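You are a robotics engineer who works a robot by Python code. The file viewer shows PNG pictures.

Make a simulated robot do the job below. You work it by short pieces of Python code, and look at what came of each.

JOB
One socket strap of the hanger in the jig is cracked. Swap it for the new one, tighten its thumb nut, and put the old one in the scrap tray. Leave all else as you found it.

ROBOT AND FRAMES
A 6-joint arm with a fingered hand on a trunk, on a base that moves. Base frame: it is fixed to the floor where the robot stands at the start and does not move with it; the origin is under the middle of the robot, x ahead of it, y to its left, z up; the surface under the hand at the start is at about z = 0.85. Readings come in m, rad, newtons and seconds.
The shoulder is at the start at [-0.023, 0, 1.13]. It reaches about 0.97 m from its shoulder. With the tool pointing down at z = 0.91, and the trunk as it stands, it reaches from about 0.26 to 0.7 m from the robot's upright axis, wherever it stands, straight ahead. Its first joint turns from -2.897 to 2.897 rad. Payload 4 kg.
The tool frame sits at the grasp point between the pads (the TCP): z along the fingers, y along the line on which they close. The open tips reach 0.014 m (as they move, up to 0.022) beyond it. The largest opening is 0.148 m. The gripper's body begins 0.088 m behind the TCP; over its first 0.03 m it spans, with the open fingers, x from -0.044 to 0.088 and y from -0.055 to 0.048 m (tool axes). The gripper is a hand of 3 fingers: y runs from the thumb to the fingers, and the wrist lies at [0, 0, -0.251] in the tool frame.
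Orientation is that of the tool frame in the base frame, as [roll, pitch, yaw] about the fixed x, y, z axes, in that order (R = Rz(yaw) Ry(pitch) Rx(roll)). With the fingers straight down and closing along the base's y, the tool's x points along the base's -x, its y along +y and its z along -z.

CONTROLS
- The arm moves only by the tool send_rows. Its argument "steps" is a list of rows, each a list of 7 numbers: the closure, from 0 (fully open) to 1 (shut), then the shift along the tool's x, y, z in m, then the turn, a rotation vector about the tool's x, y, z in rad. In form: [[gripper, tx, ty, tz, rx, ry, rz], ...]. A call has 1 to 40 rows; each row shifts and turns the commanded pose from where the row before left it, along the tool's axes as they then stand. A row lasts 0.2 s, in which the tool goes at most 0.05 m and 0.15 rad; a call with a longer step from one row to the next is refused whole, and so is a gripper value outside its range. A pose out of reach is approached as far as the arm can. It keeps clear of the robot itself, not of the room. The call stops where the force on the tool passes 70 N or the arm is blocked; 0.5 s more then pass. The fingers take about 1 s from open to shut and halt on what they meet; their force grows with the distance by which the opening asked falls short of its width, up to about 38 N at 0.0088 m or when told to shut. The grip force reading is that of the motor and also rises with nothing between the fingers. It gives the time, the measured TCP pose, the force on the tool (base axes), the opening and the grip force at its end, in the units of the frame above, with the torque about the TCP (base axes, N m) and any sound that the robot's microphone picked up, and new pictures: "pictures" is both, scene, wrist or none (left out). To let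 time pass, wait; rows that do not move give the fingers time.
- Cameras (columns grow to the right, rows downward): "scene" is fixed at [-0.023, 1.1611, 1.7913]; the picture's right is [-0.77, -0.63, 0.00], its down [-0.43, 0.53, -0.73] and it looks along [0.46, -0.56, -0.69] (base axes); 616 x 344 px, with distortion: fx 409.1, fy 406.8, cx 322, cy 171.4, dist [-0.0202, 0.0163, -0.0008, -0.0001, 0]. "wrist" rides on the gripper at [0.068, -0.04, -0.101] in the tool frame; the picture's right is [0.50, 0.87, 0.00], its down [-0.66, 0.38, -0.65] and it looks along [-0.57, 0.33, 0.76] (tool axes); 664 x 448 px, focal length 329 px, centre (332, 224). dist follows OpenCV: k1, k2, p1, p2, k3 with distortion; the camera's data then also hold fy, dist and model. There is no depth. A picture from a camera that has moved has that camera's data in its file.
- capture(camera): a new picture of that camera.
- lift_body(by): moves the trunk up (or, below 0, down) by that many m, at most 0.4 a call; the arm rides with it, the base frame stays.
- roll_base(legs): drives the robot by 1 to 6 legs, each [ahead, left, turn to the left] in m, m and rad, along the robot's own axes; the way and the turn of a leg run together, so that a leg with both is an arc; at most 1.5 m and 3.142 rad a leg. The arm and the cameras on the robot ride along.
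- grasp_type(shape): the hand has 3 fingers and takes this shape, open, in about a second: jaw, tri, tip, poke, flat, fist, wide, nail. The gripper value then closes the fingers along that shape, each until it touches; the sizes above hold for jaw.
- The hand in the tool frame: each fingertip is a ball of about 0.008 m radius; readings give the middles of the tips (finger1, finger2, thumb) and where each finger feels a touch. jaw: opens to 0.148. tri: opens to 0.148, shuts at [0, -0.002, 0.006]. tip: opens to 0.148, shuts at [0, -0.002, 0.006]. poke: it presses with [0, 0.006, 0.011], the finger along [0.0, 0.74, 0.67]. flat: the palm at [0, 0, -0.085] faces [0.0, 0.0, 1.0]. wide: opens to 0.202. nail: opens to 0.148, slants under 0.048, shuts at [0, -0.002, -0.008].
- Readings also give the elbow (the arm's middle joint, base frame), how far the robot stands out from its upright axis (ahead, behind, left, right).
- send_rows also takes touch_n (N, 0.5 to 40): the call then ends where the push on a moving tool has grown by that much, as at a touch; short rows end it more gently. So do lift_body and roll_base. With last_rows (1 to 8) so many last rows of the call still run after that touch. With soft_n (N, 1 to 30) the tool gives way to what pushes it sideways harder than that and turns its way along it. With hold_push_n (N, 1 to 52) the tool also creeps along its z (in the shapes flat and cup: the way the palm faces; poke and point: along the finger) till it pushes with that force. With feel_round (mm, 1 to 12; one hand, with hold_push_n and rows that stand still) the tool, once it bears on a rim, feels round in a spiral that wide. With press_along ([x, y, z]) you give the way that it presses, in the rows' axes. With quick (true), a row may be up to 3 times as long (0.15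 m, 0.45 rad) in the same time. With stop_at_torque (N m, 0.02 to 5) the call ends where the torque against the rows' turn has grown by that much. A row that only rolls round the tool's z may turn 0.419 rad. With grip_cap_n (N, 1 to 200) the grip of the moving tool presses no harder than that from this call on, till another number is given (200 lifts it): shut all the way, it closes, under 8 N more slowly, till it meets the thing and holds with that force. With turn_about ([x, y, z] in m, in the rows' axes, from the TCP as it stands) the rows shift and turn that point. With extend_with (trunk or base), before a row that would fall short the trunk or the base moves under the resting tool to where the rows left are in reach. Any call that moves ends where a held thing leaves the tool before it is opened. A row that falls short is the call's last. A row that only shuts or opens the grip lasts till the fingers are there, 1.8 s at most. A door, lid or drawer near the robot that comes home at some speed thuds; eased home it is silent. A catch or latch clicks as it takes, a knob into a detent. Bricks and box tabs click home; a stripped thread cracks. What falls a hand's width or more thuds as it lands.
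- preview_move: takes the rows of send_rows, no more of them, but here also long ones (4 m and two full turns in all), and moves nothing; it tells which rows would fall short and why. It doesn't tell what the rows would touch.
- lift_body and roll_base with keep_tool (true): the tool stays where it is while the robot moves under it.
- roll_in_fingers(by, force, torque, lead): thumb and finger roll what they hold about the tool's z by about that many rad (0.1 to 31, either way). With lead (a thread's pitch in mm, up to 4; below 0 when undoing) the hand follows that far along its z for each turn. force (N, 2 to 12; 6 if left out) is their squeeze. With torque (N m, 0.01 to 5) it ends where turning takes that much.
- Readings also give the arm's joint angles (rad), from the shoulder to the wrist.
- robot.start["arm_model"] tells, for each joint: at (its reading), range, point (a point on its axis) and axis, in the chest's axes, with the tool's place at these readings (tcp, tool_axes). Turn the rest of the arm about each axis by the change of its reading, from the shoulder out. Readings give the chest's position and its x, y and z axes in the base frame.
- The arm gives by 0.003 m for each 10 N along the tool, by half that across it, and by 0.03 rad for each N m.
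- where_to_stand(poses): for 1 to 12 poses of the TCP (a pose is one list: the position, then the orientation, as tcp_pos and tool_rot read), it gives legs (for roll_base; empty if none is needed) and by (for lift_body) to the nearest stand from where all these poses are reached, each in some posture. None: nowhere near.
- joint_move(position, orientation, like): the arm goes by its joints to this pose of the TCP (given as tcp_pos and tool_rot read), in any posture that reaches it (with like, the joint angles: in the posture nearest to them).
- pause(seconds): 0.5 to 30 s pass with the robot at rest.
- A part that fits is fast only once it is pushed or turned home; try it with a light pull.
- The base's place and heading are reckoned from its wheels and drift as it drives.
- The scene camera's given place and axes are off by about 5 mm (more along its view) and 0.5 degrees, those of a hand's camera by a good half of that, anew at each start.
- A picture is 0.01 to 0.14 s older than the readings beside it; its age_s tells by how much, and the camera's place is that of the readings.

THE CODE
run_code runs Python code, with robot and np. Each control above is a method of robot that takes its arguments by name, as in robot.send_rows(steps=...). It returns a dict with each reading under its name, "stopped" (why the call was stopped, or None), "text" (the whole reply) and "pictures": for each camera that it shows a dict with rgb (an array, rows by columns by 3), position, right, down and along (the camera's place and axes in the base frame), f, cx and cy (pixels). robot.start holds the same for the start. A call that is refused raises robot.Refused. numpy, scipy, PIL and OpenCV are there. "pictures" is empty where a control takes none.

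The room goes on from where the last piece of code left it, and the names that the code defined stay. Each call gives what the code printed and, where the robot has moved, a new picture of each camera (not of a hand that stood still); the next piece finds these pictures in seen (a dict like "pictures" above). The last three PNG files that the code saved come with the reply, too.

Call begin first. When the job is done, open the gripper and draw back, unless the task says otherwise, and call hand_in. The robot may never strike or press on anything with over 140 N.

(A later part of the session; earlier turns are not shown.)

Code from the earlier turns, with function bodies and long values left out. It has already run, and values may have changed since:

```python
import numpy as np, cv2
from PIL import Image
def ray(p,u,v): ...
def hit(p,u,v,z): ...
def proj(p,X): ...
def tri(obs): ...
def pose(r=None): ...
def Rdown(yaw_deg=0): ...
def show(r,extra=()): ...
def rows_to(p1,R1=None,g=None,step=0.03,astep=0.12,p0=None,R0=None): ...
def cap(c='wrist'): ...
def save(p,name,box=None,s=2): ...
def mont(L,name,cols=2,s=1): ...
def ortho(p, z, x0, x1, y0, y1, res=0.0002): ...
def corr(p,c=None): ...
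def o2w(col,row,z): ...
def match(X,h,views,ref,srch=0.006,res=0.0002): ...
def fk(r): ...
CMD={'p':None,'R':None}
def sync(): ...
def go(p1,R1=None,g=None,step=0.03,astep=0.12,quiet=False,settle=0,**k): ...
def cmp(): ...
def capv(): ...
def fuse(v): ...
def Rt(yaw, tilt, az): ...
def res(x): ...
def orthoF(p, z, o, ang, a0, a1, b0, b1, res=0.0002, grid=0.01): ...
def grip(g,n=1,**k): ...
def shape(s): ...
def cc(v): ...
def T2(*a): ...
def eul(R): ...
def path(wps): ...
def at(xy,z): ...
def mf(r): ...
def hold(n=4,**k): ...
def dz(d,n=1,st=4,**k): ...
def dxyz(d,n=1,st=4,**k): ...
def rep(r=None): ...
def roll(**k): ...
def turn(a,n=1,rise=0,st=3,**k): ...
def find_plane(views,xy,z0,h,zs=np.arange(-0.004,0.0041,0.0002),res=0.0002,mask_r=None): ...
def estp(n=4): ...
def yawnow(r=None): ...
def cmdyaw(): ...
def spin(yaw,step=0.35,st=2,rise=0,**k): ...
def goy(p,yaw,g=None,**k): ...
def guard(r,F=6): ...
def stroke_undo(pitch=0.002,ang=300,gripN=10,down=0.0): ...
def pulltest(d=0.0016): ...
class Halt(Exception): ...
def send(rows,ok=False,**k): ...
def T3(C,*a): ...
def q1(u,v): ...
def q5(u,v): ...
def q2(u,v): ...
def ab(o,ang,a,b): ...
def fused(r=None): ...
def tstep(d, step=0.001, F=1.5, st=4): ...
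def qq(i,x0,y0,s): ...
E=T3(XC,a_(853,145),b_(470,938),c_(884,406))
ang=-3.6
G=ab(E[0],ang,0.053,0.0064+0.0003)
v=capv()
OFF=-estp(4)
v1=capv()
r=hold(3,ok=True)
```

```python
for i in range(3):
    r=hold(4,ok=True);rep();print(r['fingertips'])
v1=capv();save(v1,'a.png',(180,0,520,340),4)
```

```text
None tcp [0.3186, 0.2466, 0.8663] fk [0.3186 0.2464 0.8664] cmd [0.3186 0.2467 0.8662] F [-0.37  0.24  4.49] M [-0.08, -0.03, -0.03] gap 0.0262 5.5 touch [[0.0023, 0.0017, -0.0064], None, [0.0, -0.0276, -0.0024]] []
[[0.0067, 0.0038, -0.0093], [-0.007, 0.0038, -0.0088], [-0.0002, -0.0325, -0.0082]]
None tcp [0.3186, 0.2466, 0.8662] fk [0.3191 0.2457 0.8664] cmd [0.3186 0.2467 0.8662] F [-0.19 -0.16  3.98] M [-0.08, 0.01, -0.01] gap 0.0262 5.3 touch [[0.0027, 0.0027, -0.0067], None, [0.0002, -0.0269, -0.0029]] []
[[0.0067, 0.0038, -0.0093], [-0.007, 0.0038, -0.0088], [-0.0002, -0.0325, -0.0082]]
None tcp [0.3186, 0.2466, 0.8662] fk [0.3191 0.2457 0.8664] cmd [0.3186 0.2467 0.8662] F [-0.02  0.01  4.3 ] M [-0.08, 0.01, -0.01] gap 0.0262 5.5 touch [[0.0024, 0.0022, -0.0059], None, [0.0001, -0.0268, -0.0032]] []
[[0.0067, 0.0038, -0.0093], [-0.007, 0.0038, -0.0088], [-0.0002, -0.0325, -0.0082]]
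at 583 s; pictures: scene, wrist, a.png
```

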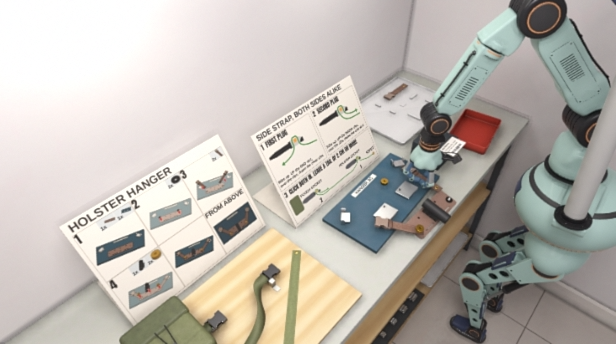

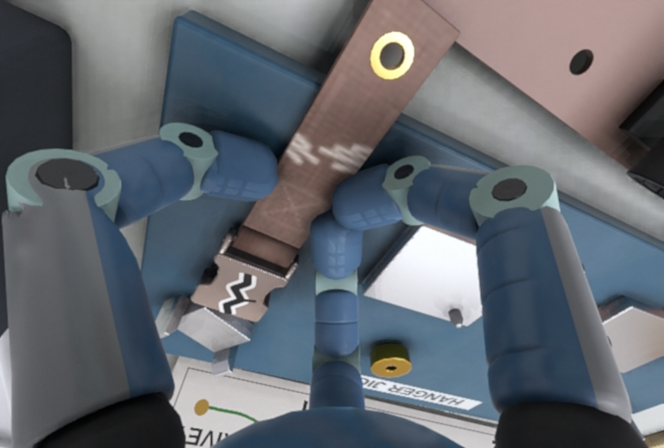

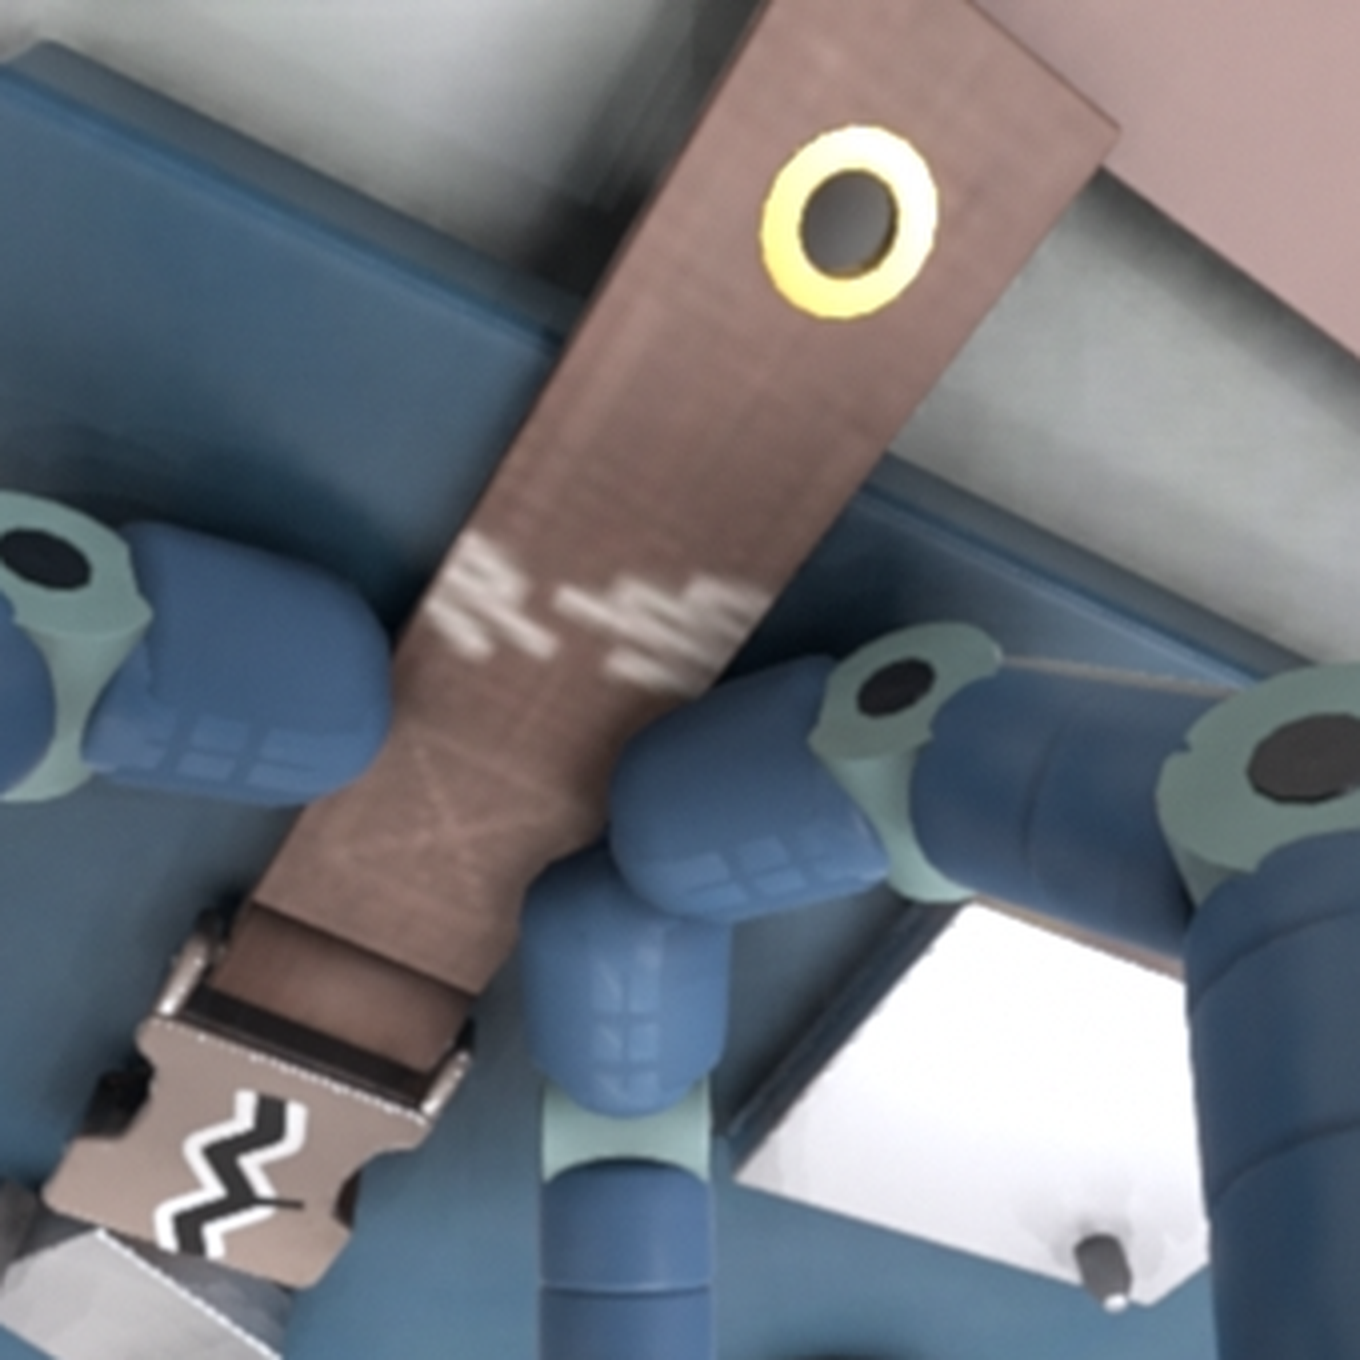

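```python
vs=[]
for d in (0.002,0.003,0.003):
    r=dz(d,2,st=4,ok=True);rep();print(r['fingertips']);vs.append(capv())
    if r['stopped']:break
r=hold(15,ok=True);rep();vs.append(capv())
mont([x['rgb'][0:340,180:520] for x in vs],'a.png',2,2)
```

```text
None tcp [0.3193, 0.2461, 0.8672] fk [0.319  0.2463 0.8676] cmd [0.3186 0.2467 0.8682] F [-0.27 -0.08  1.25] M [-0.04, 0.03, 0.02] gap 0.0262 5.1 touch [[0.0032, 0.0017, -0.0068], None, [-0.0002, -0.0267, -0.0057]] []
[[0.0067, 0.0038, -0.0093], [-0.007, 0.0038, -0.0088], [-0.0002, -0.0325, -0.0082]]
None tcp [0.3196, 0.2465, 0.8676] fk [0.3181 0.2464 0.8698] cmd [0.3186 0.2467 0.8712] F [-0.08 -0.02  0.93] M [-0.02, 0.02, -0.01] gap 0.0264 5.3 touch [None, None, [-0.0014, -0.0273, -0.0018]] []
[[0.0067, 0.0038, -0.0093], [-0.007, 0.0038, -0.0088], [0.0007, -0.0316, -0.007]]
None tcp [0.3182, 0.246, 0.8712] fk [0.3183 0.2466 0.871 ] cmd [0.3186 0.2467 0.8742] F [ 0.14  0.09 -0.05] M [0.02, 0.01, 0.01] gap 0.0264 4.6 touch [None, None, [-0.0001, -0.0273, -0.0002]] []
[[0.0056, 0.0028, -0.0092], [-0.007, 0.0038, -0.0088], [0.0007, -0.0316, -0.007]]
None tcp [0.3182, 0.246, 0.8712] fk [0.3183 0.2466 0.871 ] cmd [0.3186 0.2467 0.8742] F [-0.17  0.01 -0.31] M [-0.02, 0.02, 0.04] gap 0.0264 4.7 touch [None, None, [-0.0007, -0.0274, 0.0]] []
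at 590 s; pictures: scene, wrist, a.png
```

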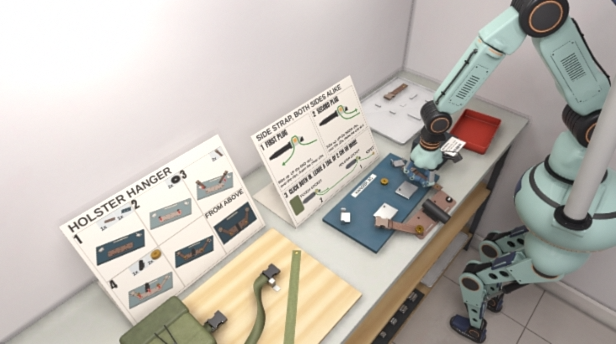

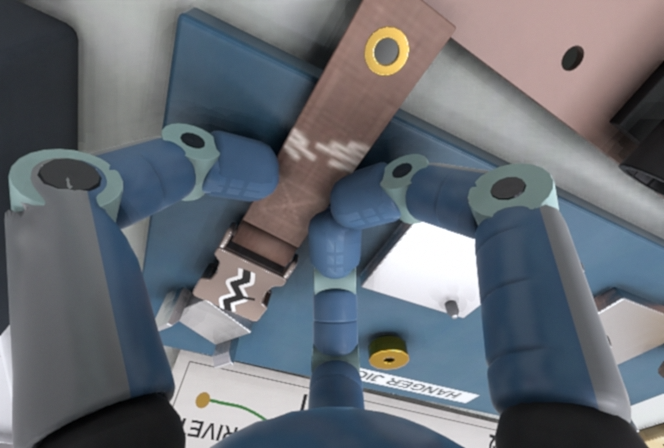

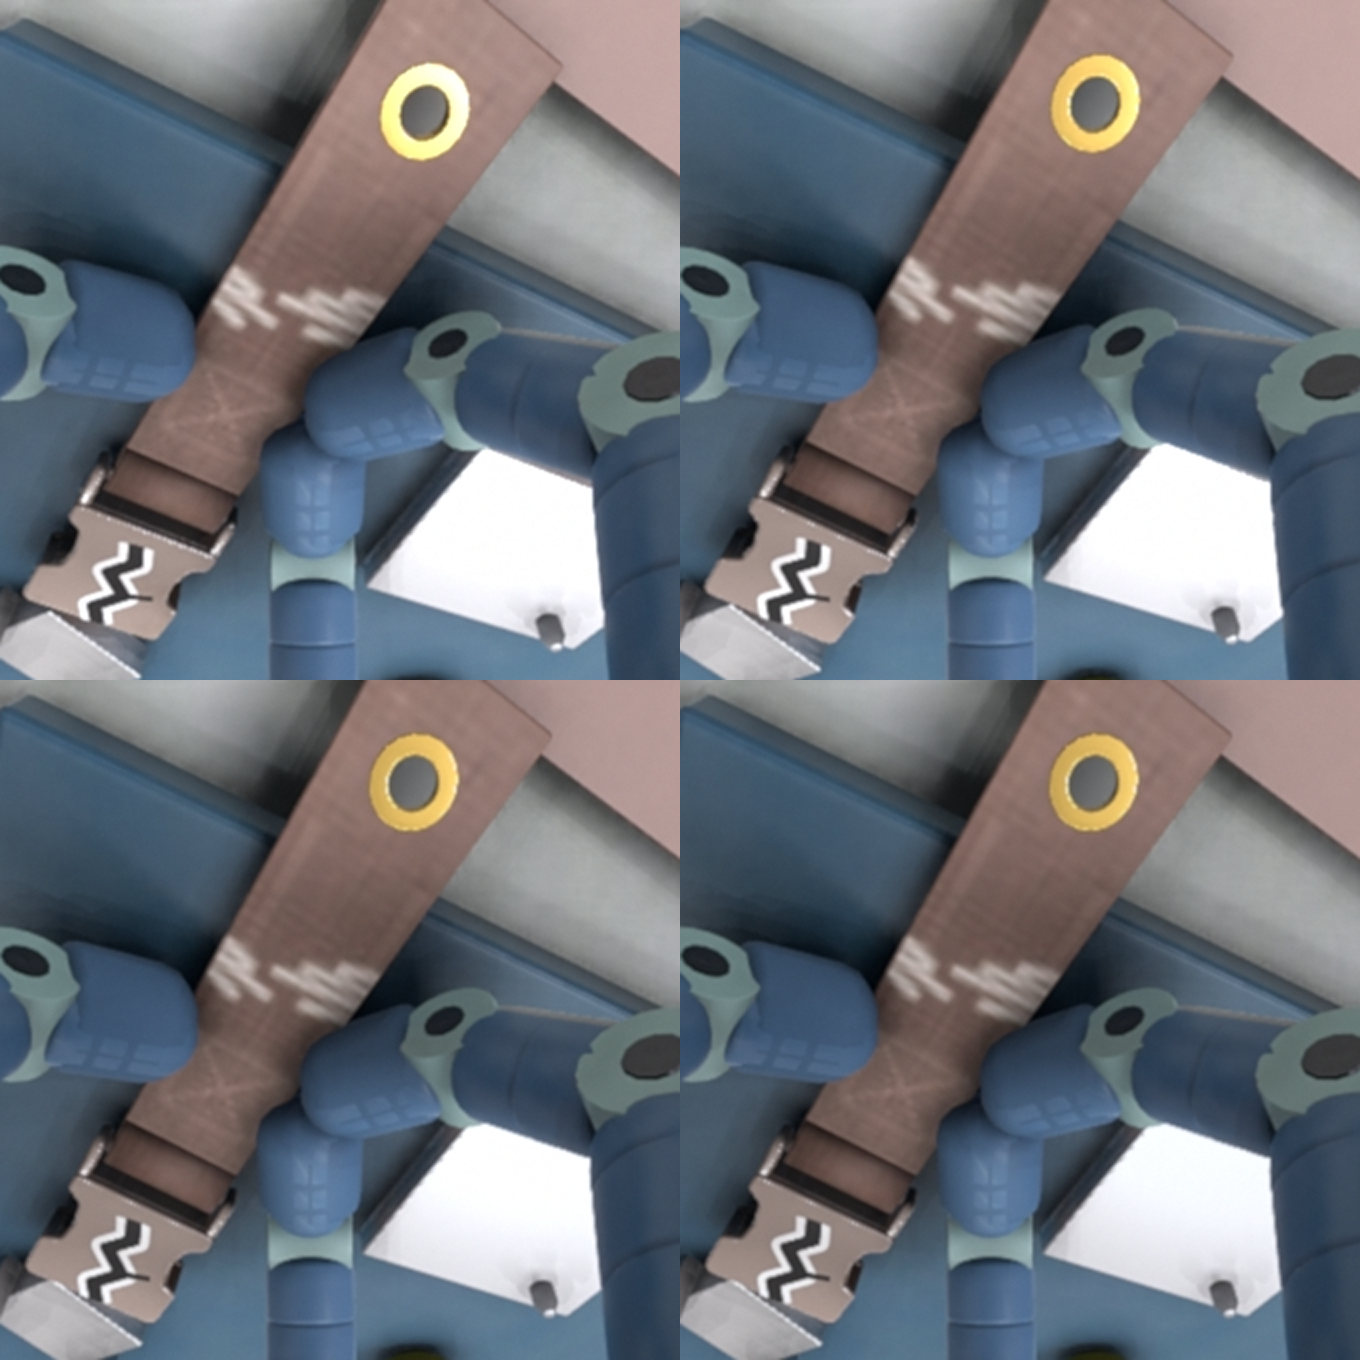

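```python
vs=[]
for d in (0.003,0.004):
    r=dz(d,2,st=4,ok=True);rep();print(r['fingertips']);vs.append(capv())
    if r['stopped']:break
r=hold(15,ok=True);rep();vs.append(capv())
mont([x['rgb'][0:340,180:520] for x in vs],'a.png',3,1.6)
```

```text
None tcp [0.3195, 0.2468, 0.8732] fk [0.3186 0.2466 0.8748] cmd [0.3186 0.2467 0.8772] F [ 0.18  0.1  -0.11] M [0.0, 0.03, 0.02] gap 0.0264 5.2 touch [None, None, [0.0, -0.0269, 0.0005]] []
[[0.0056, 0.0028, -0.0092], [-0.007, 0.0038, -0.0088], [0.0007, -0.0316, -0.007]]
None tcp [0.3187, 0.2469, 0.8803] fk [0.3186 0.2466 0.8807] cmd [0.3186 0.2467 0.8812] F [-0.12  0.12  0.01] M [0.0, 0.02, 0.0] gap 0.0264 5.7 touch [None, None, [-0.0001, -0.0275, -0.0001]] []
[[0.0056, 0.0028, -0.0092], [-0.007, 0.0038, -0.0088], [0.0007, -0.0316, -0.007]]
None tcp [0.3187, 0.2469, 0.8803] fk [0.3186 0.2466 0.8807] cmd [0.3186 0.2467 0.8812] F [-0.13  0.01 -0.18] M [0.0, 0.03, -0.01] gap 0.0264 5.2 touch [None, None, [0.0004, -0.0265, -0.0001]] []
at 596 s; pictures: scene, wrist, a.png
```

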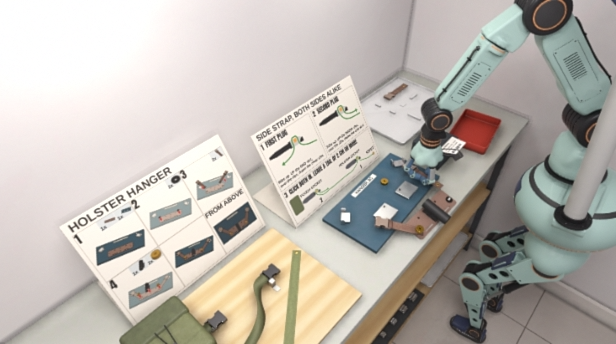

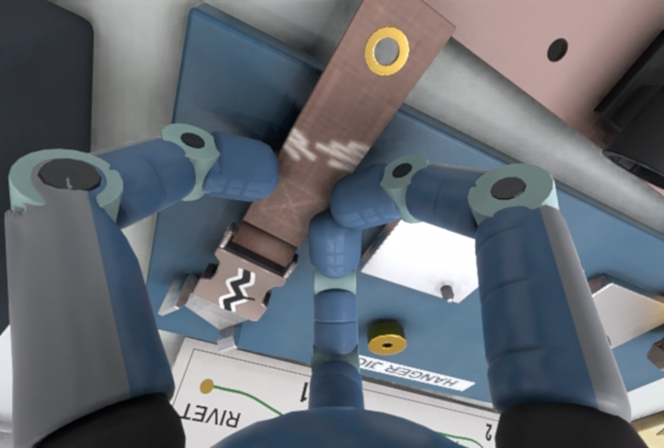

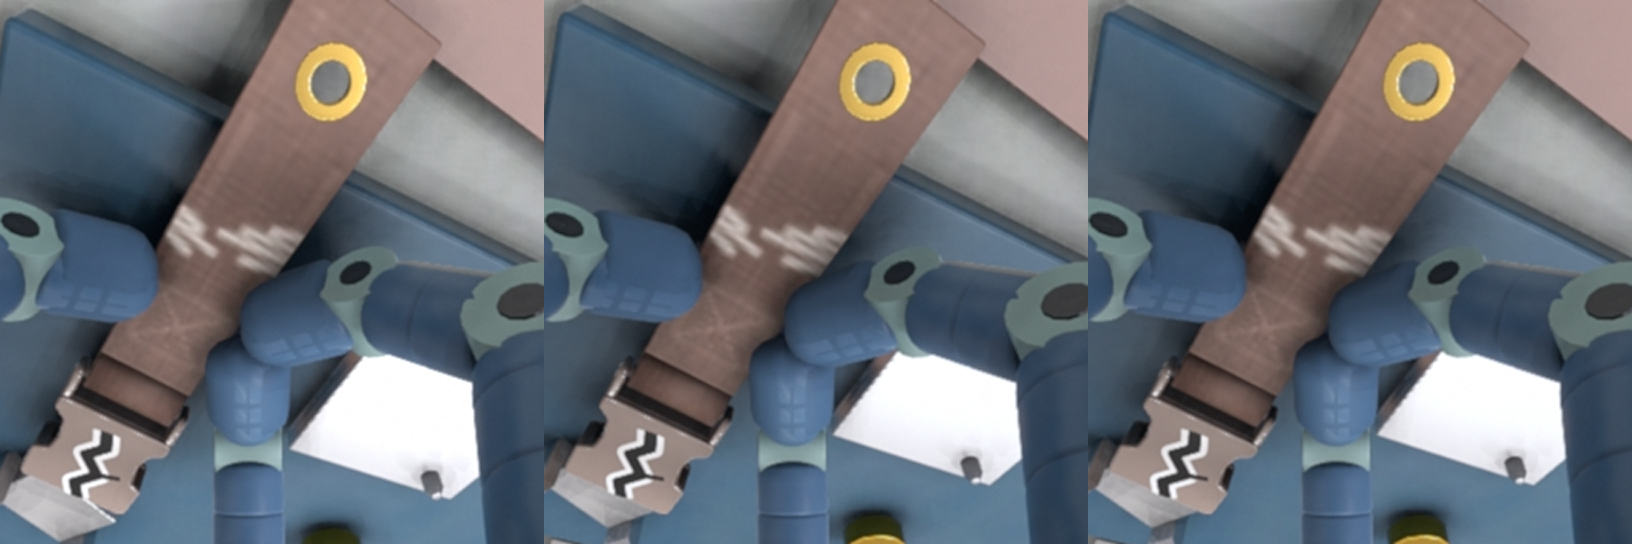

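```python
OFF=np.zeros(3)
dz(0.03,6,st=0);dz(0.07,7,st=1);rep()
go([0.32,0.05,0.985],Rdown(-45),step=0.02,astep=0.08,quiet=True)
go([0.32,-0.105,0.975],Rdown(-83.4),step=0.02,astep=0.08,settle=3);rep()
v=capv();save(v,'a.png')
Image.fromarray(orthoF(cc(v),0.885,(0.3,-0.11),0,-0.12,0.12,-0.14,0.14,0.0003)).save('b.png')
```

```text
None tcp [0.3191, 0.2447, 0.9787] fk [0.3193 0.2453 0.9799] cmd [0.3187 0.2466 0.9812] F [-0.1  0.1  0.1] M [0.0, 0.01, 0.03] gap 0.0264 4.8 touch [None, None, [0.0, -0.0265, 0.0]] []
{'time': 604.4, 'stopped': None, 'tcp_pos': [0.3219, -0.1054, 0.9732], 'tool_rot': [3.139, 0.002, 1.685], 'wrist_force': [-0.1, 1.0, 0.1], 'moment': [0.01, 0.03, 0.01], 'finger_gap': 0.0264, 'grasp_force': 5.0}
None tcp [0.3219, -0.1054, 0.9732] fk [ 0.321  -0.1071  0.9741] cmd [ 0.32  -0.105  0.975] F [-0.13 -0.22  0.18] M [0.01, 0.03, 0.01] gap 0.0264 5.0 touch [None, None, [0.0004, -0.0266, 0.0003]] []
at 604 s; pictures: scene, wrist, a.png, b.png
```

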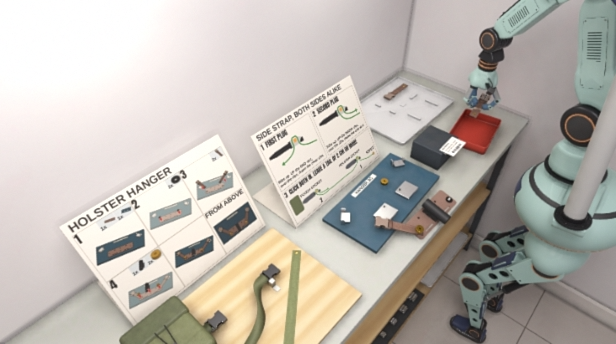

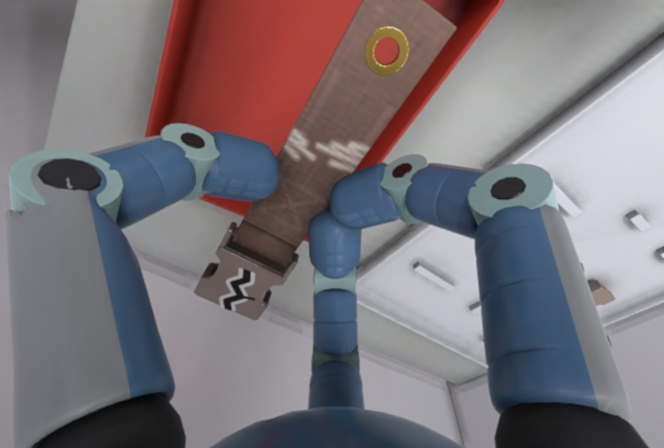

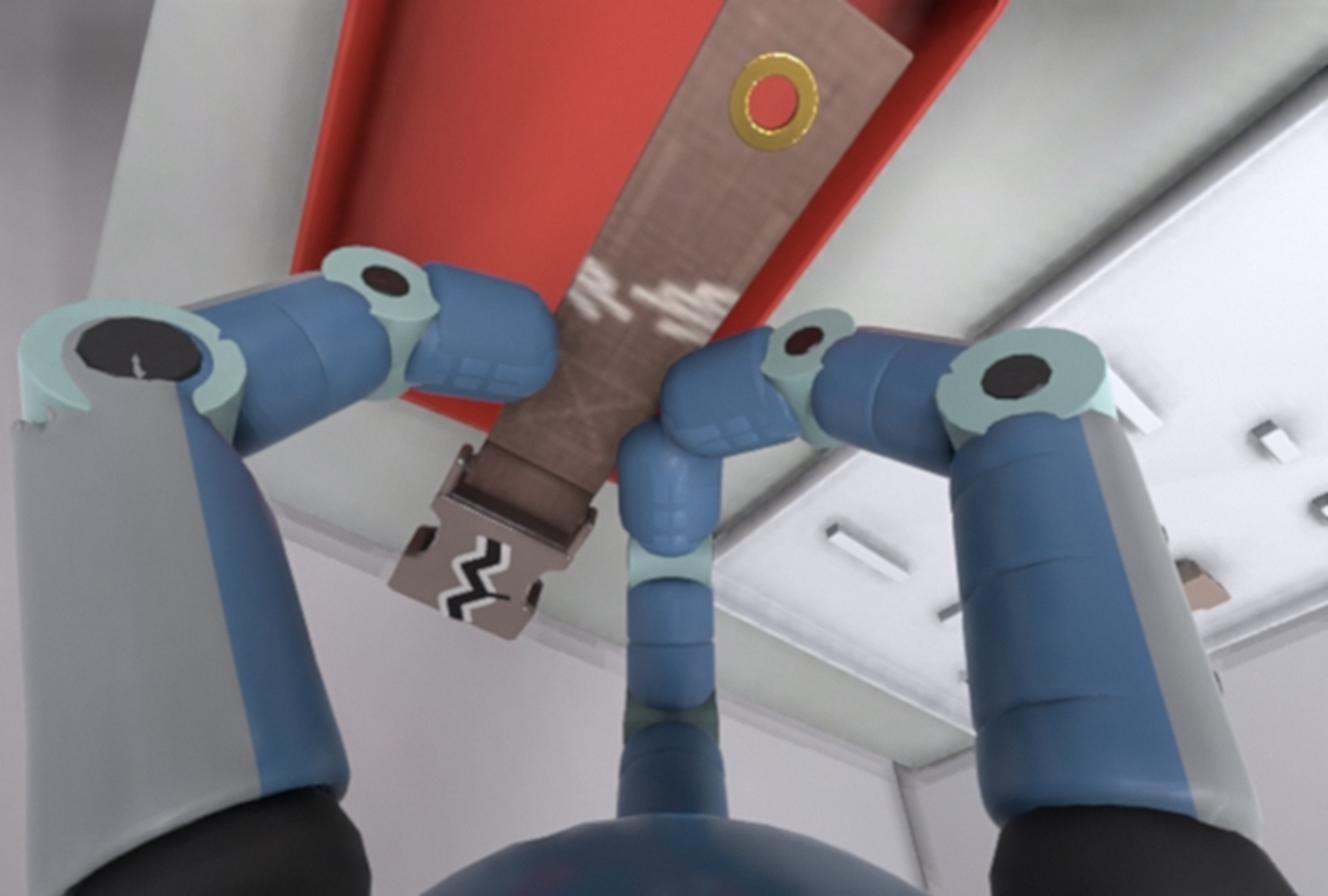

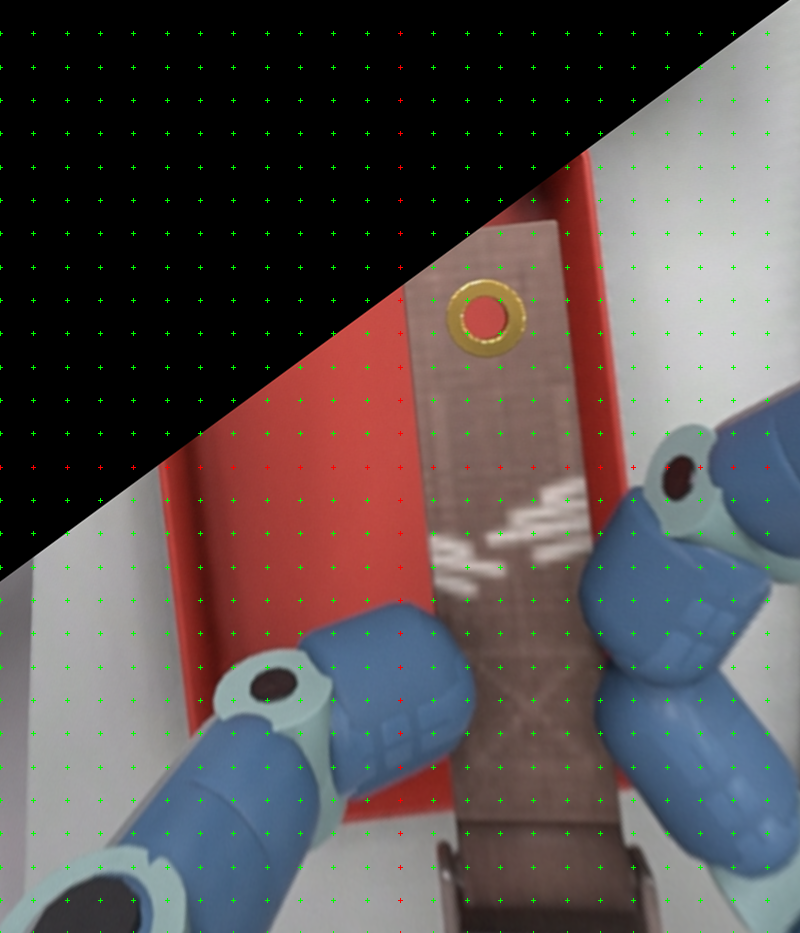

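```python
go([0.317,-0.103,0.90],Rdown(-83.4),step=0.012,settle=1,quiet=True)
r=go([0.317,-0.103,0.87],Rdown(-83.4),step=0.004,settle=3,touch_n=3,ok=True,quiet=True);rep()
def down_until(dmax,step=0.001,F=0.8,st=4):
    f0=mf(hold(6))[2]
    for i in range(int(np.ceil(dmax/step))):
        r=dz(-step,st=st)
        if mf(r)[2]-f0>F:
            if mf(hold(5))[2]-f0>F*0.8: print('contact',i+1);break
    rep();return r
r=down_until(0.016)
v=capv();save(v,'a.png')
```

```text
None tcp [0.3179, -0.1031, 0.8696] fk [ 0.3178 -0.1033  0.8713] cmd [ 0.317 -0.103  0.87 ] F [-0.1   0.06 -0.1 ] M [0.0, 0.01, 0.03] gap 0.0264 4.8 touch [None, None, [0.0002, -0.0269, 0.0001]] []
contact 13
None tcp [0.3178, -0.1043, 0.8569] fk [ 0.317  -0.1037  0.8571] cmd [ 0.317 -0.103  0.857] F [0.29 0.23 2.83] M [-0.01, 0.08, -0.04] gap 0.0264 5.3 touch [None, None, [-0.0001, -0.0271, -0.0024]] []
at 625 s; pictures: scene, wrist, a.png
```

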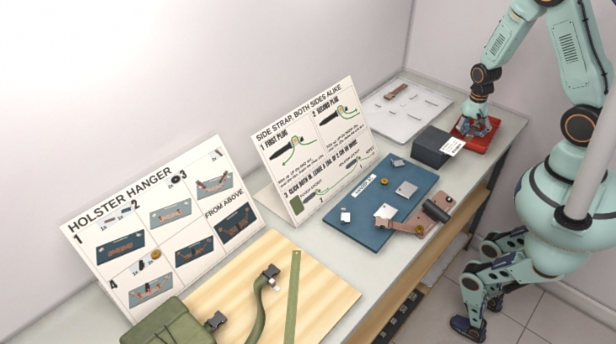

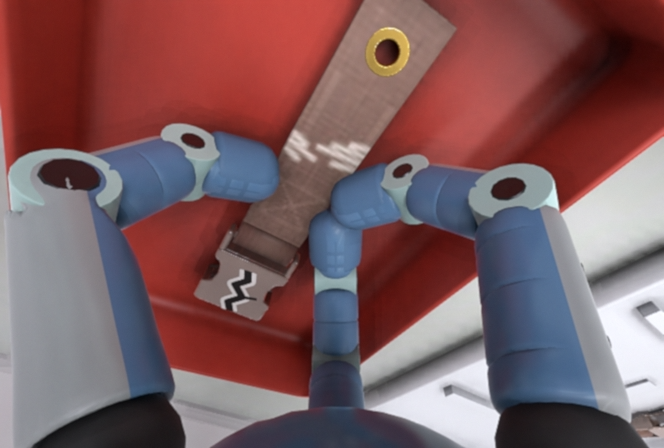

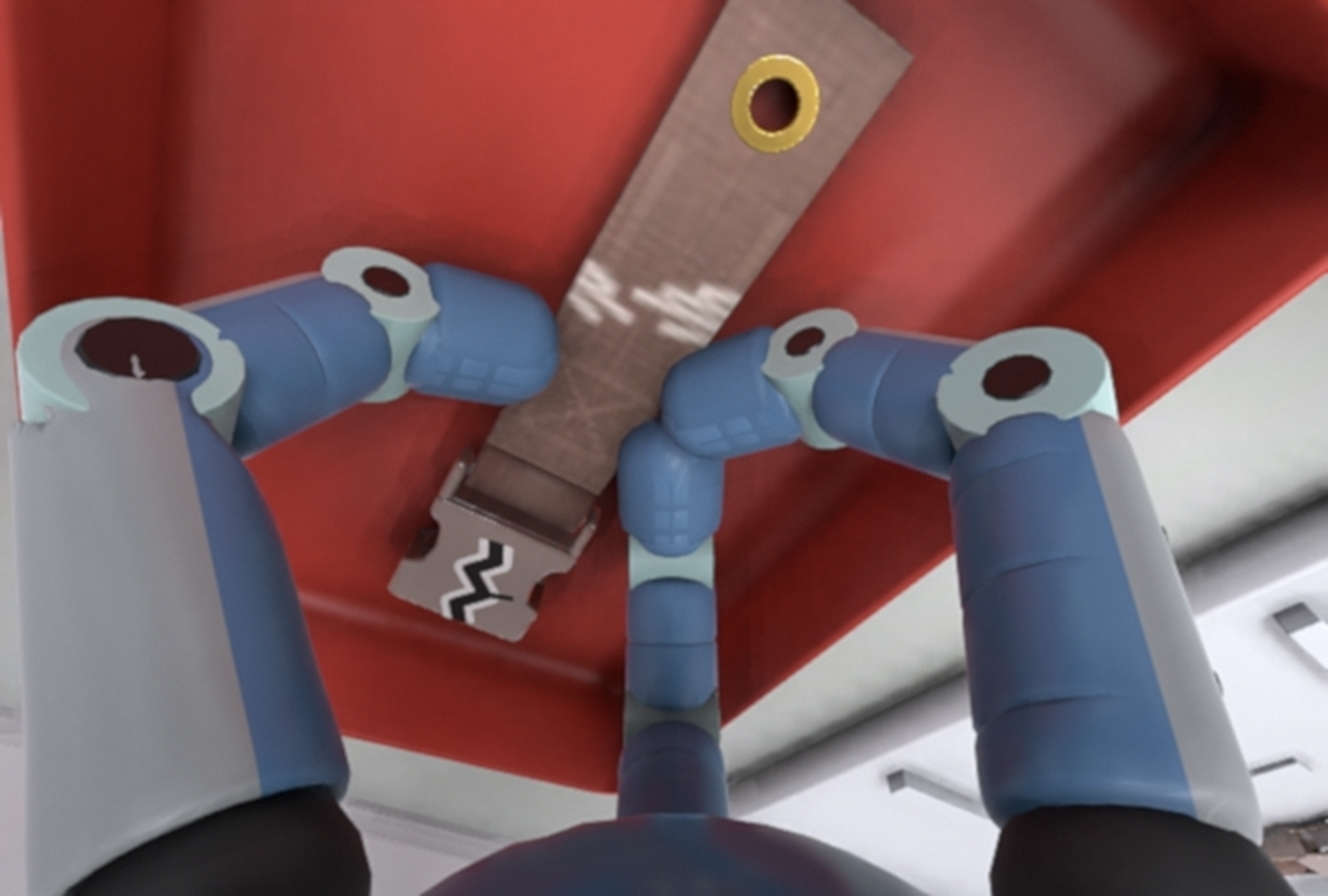

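```python
dz(0.0012);rep()
vs=[capv()]
for g in (0.82,0.76,0.69):
    r=grip(g,4,ok=True);rep();print(r['fingertips']);vs.append(capv())
r=dxyz(CMD['R']@np.array([0,-0.005,0]),3,ok=True);rep();vs.append(capv())
def rise_to(z,step=0.004):
    for i in range(4):
        d=z-CMD['p'][2]
        if d<0.0005:break
        r=dz(d,int(np.ceil(d/step)),st=1,ok=True)
        if r['stopped']:
            print('rise:',r['stopped'])
            if 'held thing' not in r['stopped']: raise Halt(r['text'])
    assert pose()[0][2]>z-0.006
rise_to(0.875,0.003);rep();vs.append(capv())
mont([x['rgb'][0:340,150:520] for x in vs],'a.png',3,1.4)
```

```text
None tcp [0.3179, -0.1043, 0.8574] fk [ 0.3176 -0.1038  0.8582] cmd [ 0.317  -0.103   0.8582] F [0.11 0.16 0.54] M [0.03, 0.04, 0.01] gap 0.0264 5.2 touch [None, None, [-0.0003, -0.0276, -0.0014]] []
None tcp [0.318, -0.1034, 0.8589] fk [ 0.3171 -0.1037  0.8582] cmd [ 0.317  -0.103   0.8582] F [-0.17  0.15  1.26] M [0.03, 0.03, -0.03] gap 0.0281 4.7 touch [[0.0044, -0.0005, -0.0053], [-0.0051, -0.0004, -0.0068], [0.0002, -0.0271, -0.0017]] []
[[0.0061, 0.0052, -0.0103], [-0.0072, 0.0038, -0.0094], [0.0004, -0.0311, -0.0071]]
None tcp [0.3178, -0.1034, 0.8584] fk [ 0.3171 -0.1035  0.8575] cmd [ 0.317  -0.103   0.8582] F [0.05 0.14 0.41] M [0.0, -0.03, 0.0] gap 0.0358 0.1 touch None []
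[[0.0229, 0.0121, -0.0077], [-0.022, 0.0134, -0.008], [-0.0002, -0.0266, -0.0072]]
None tcp [0.3178, -0.1034, 0.8584] fk [ 0.3171 -0.1035  0.8575] cmd [ 0.317  -0.103   0.8582] F [ 0.02  0.28 -0.05] M [-0.03, 0.03, 0.08] gap 0.0474 0.1 touch None []
[[0.0268, 0.0163, -0.0077], [-0.027, 0.0159, -0.0086], [-0.0008, -0.0315, -0.0072]]
None tcp [0.3118, -0.1038, 0.8573] fk [ 0.3125 -0.104   0.8588] cmd [ 0.312  -0.1036  0.8582] F [-0.09 -0.22  0.22] M [0.01, -0.01, -0.01] gap 0.0474 0.0 touch None []
None tcp [0.3129, -0.1041, 0.8745] fk [ 0.3113 -0.1048  0.8751] cmd [ 0.312  -0.1036  0.875 ] F [-0.3  0.8 -0.3] M [0.0, 0.04, 0.02] gap 0.0474 0.1 touch None []
at 633 s; pictures: scene, wrist, a.png
```

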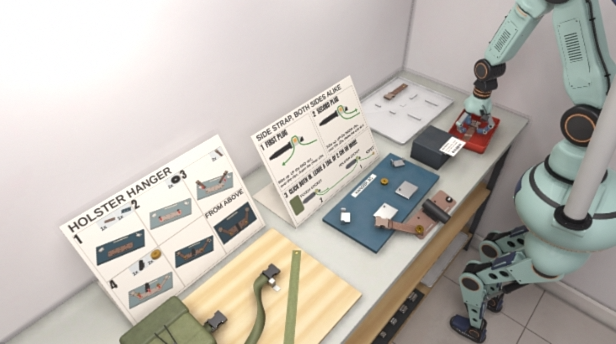

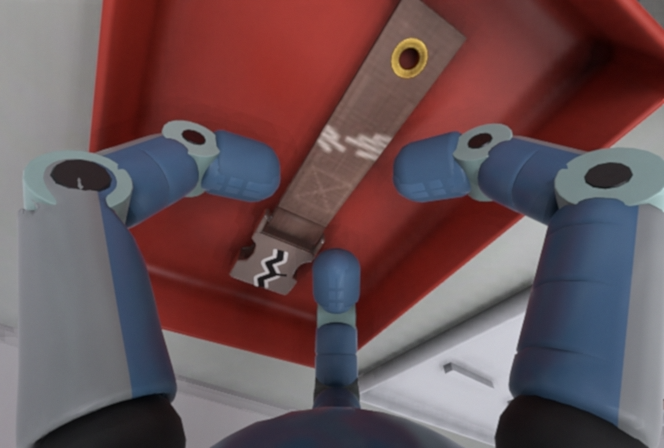

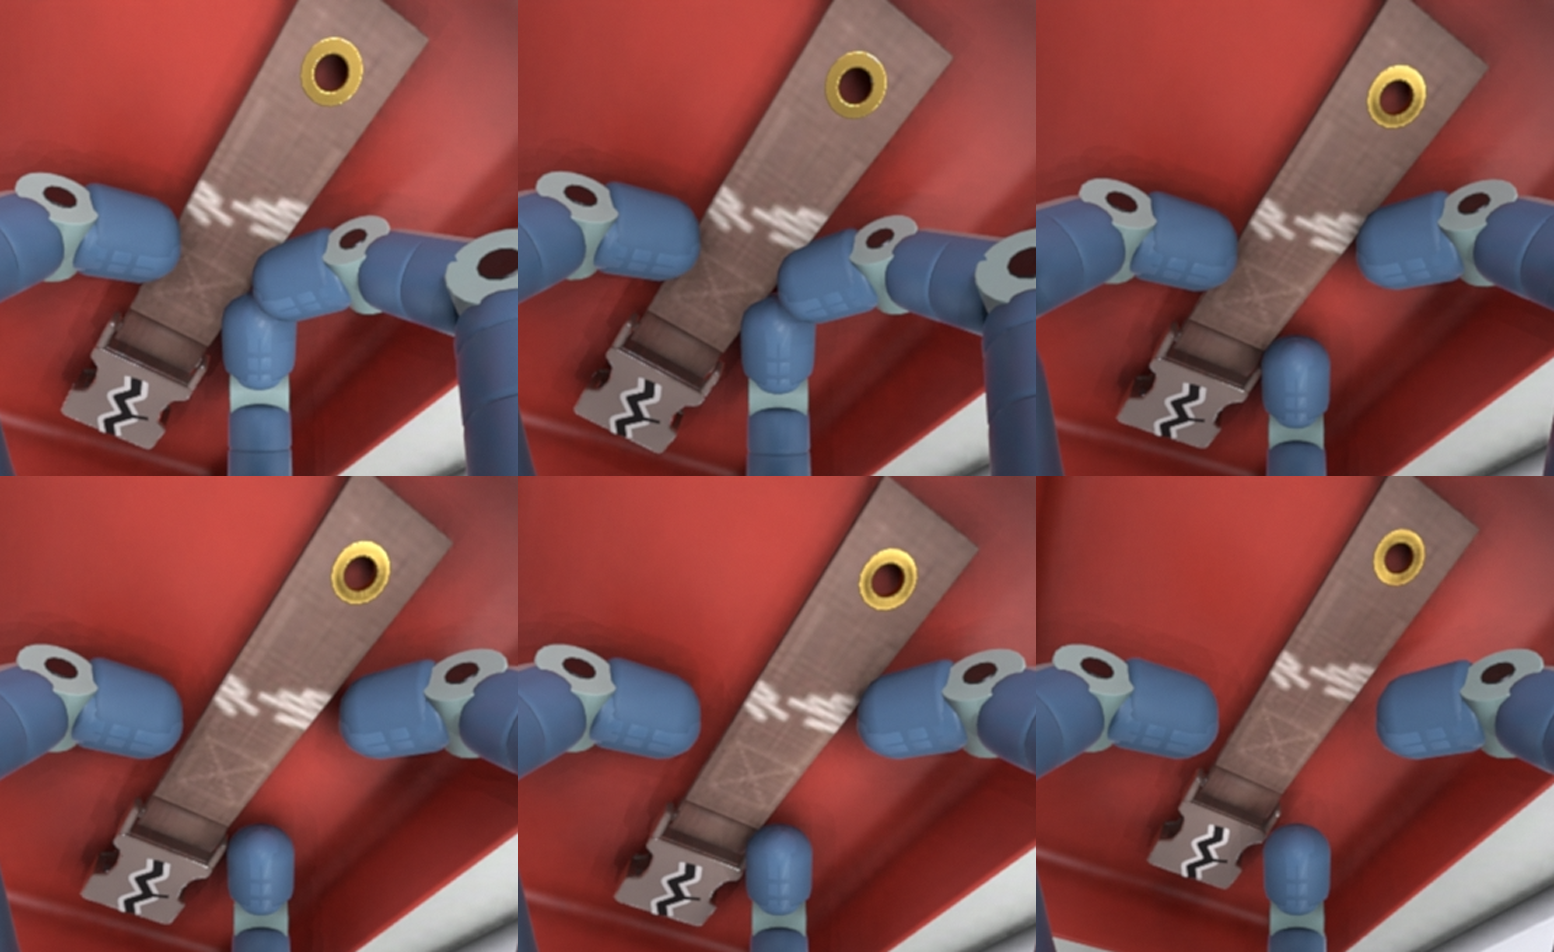

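```python
rise_to(0.99,0.012)
shape('tip')
go([0.31,0.15,0.99],Rdown(-83),quiet=True)
X=[]
for (x,y,z,yaw) in [(0.27,0.33,0.97,-90),(0.25,0.33,0.96,-180),(0.31,0.36,0.95,-200),(0.33,0.38,0.95,-120),(0.31,0.37,0.95,-30),(0.23,0.33,0.96,0),(0.30,0.35,0.96,70)]:
    goy(at((x,y),z),yaw,g=0.0,astep=0.14,settle=3,quiet=True);cmp();X.append(capv())
XC=[cc(x) for x in X]
mont([x['rgb'] for x in X[:4]],'a.png',2,1.2);mont([x['rgb'] for x in X[4:]],'b.png',2,1.2)
```

```text
meas-cmd [ 2.9  0.7 -3. ] [-1.0067  2.59    5.2024]  fk-cmd [ 1.6714  0.5601 -1.468 ] [-1.6604  1.0606  3.936 ]
meas-cmd [ 0.3 -2.4 -0.6] [ 3.6026  3.991  -5.0072]  fk-cmd [ 0.2154 -1.5453 -0.9272] [ 1.8078  3.0353 -2.2101]
meas-cmd [ 1.4 -0.7 -0.6] [-0.4721 -3.0213 -1.9333]  fk-cmd [ 1.054  -1.7619 -0.0348] [-0.7497 -0.6538 -1.3564]
meas-cmd [ 1.6 -1.8 -2.1] [-4.5307 -3.8407 -1.192 ]  fk-cmd [ 1.8918 -1.8577 -1.5323] [-3.902  -3.7585 -2.1055]
meas-cmd [ 1.  -0.3 -1.2] [-3.6095  0.9375 -3.9957]  fk-cmd [ 1.0795 -1.3585 -0.1062] [-2.0665 -1.5514 -5.2455]
meas-cmd [ 0.2 -0.7 -2.8] [ 1.5939  0.9979 -2.5934]  fk-cmd [-0.188  -0.2262 -1.6661] [ 1.9954 -0.2977 -3.7039]
meas-cmd [ 0.6 -0.8 -0.4] [-6.1831  0.5529  0.867 ]  fk-cmd [ 0.468  -0.1851  0.3575] [-4.9207  2.6295 -0.092 ]
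at 655 s; pictures: scene, wrist, a.png, b.png
```

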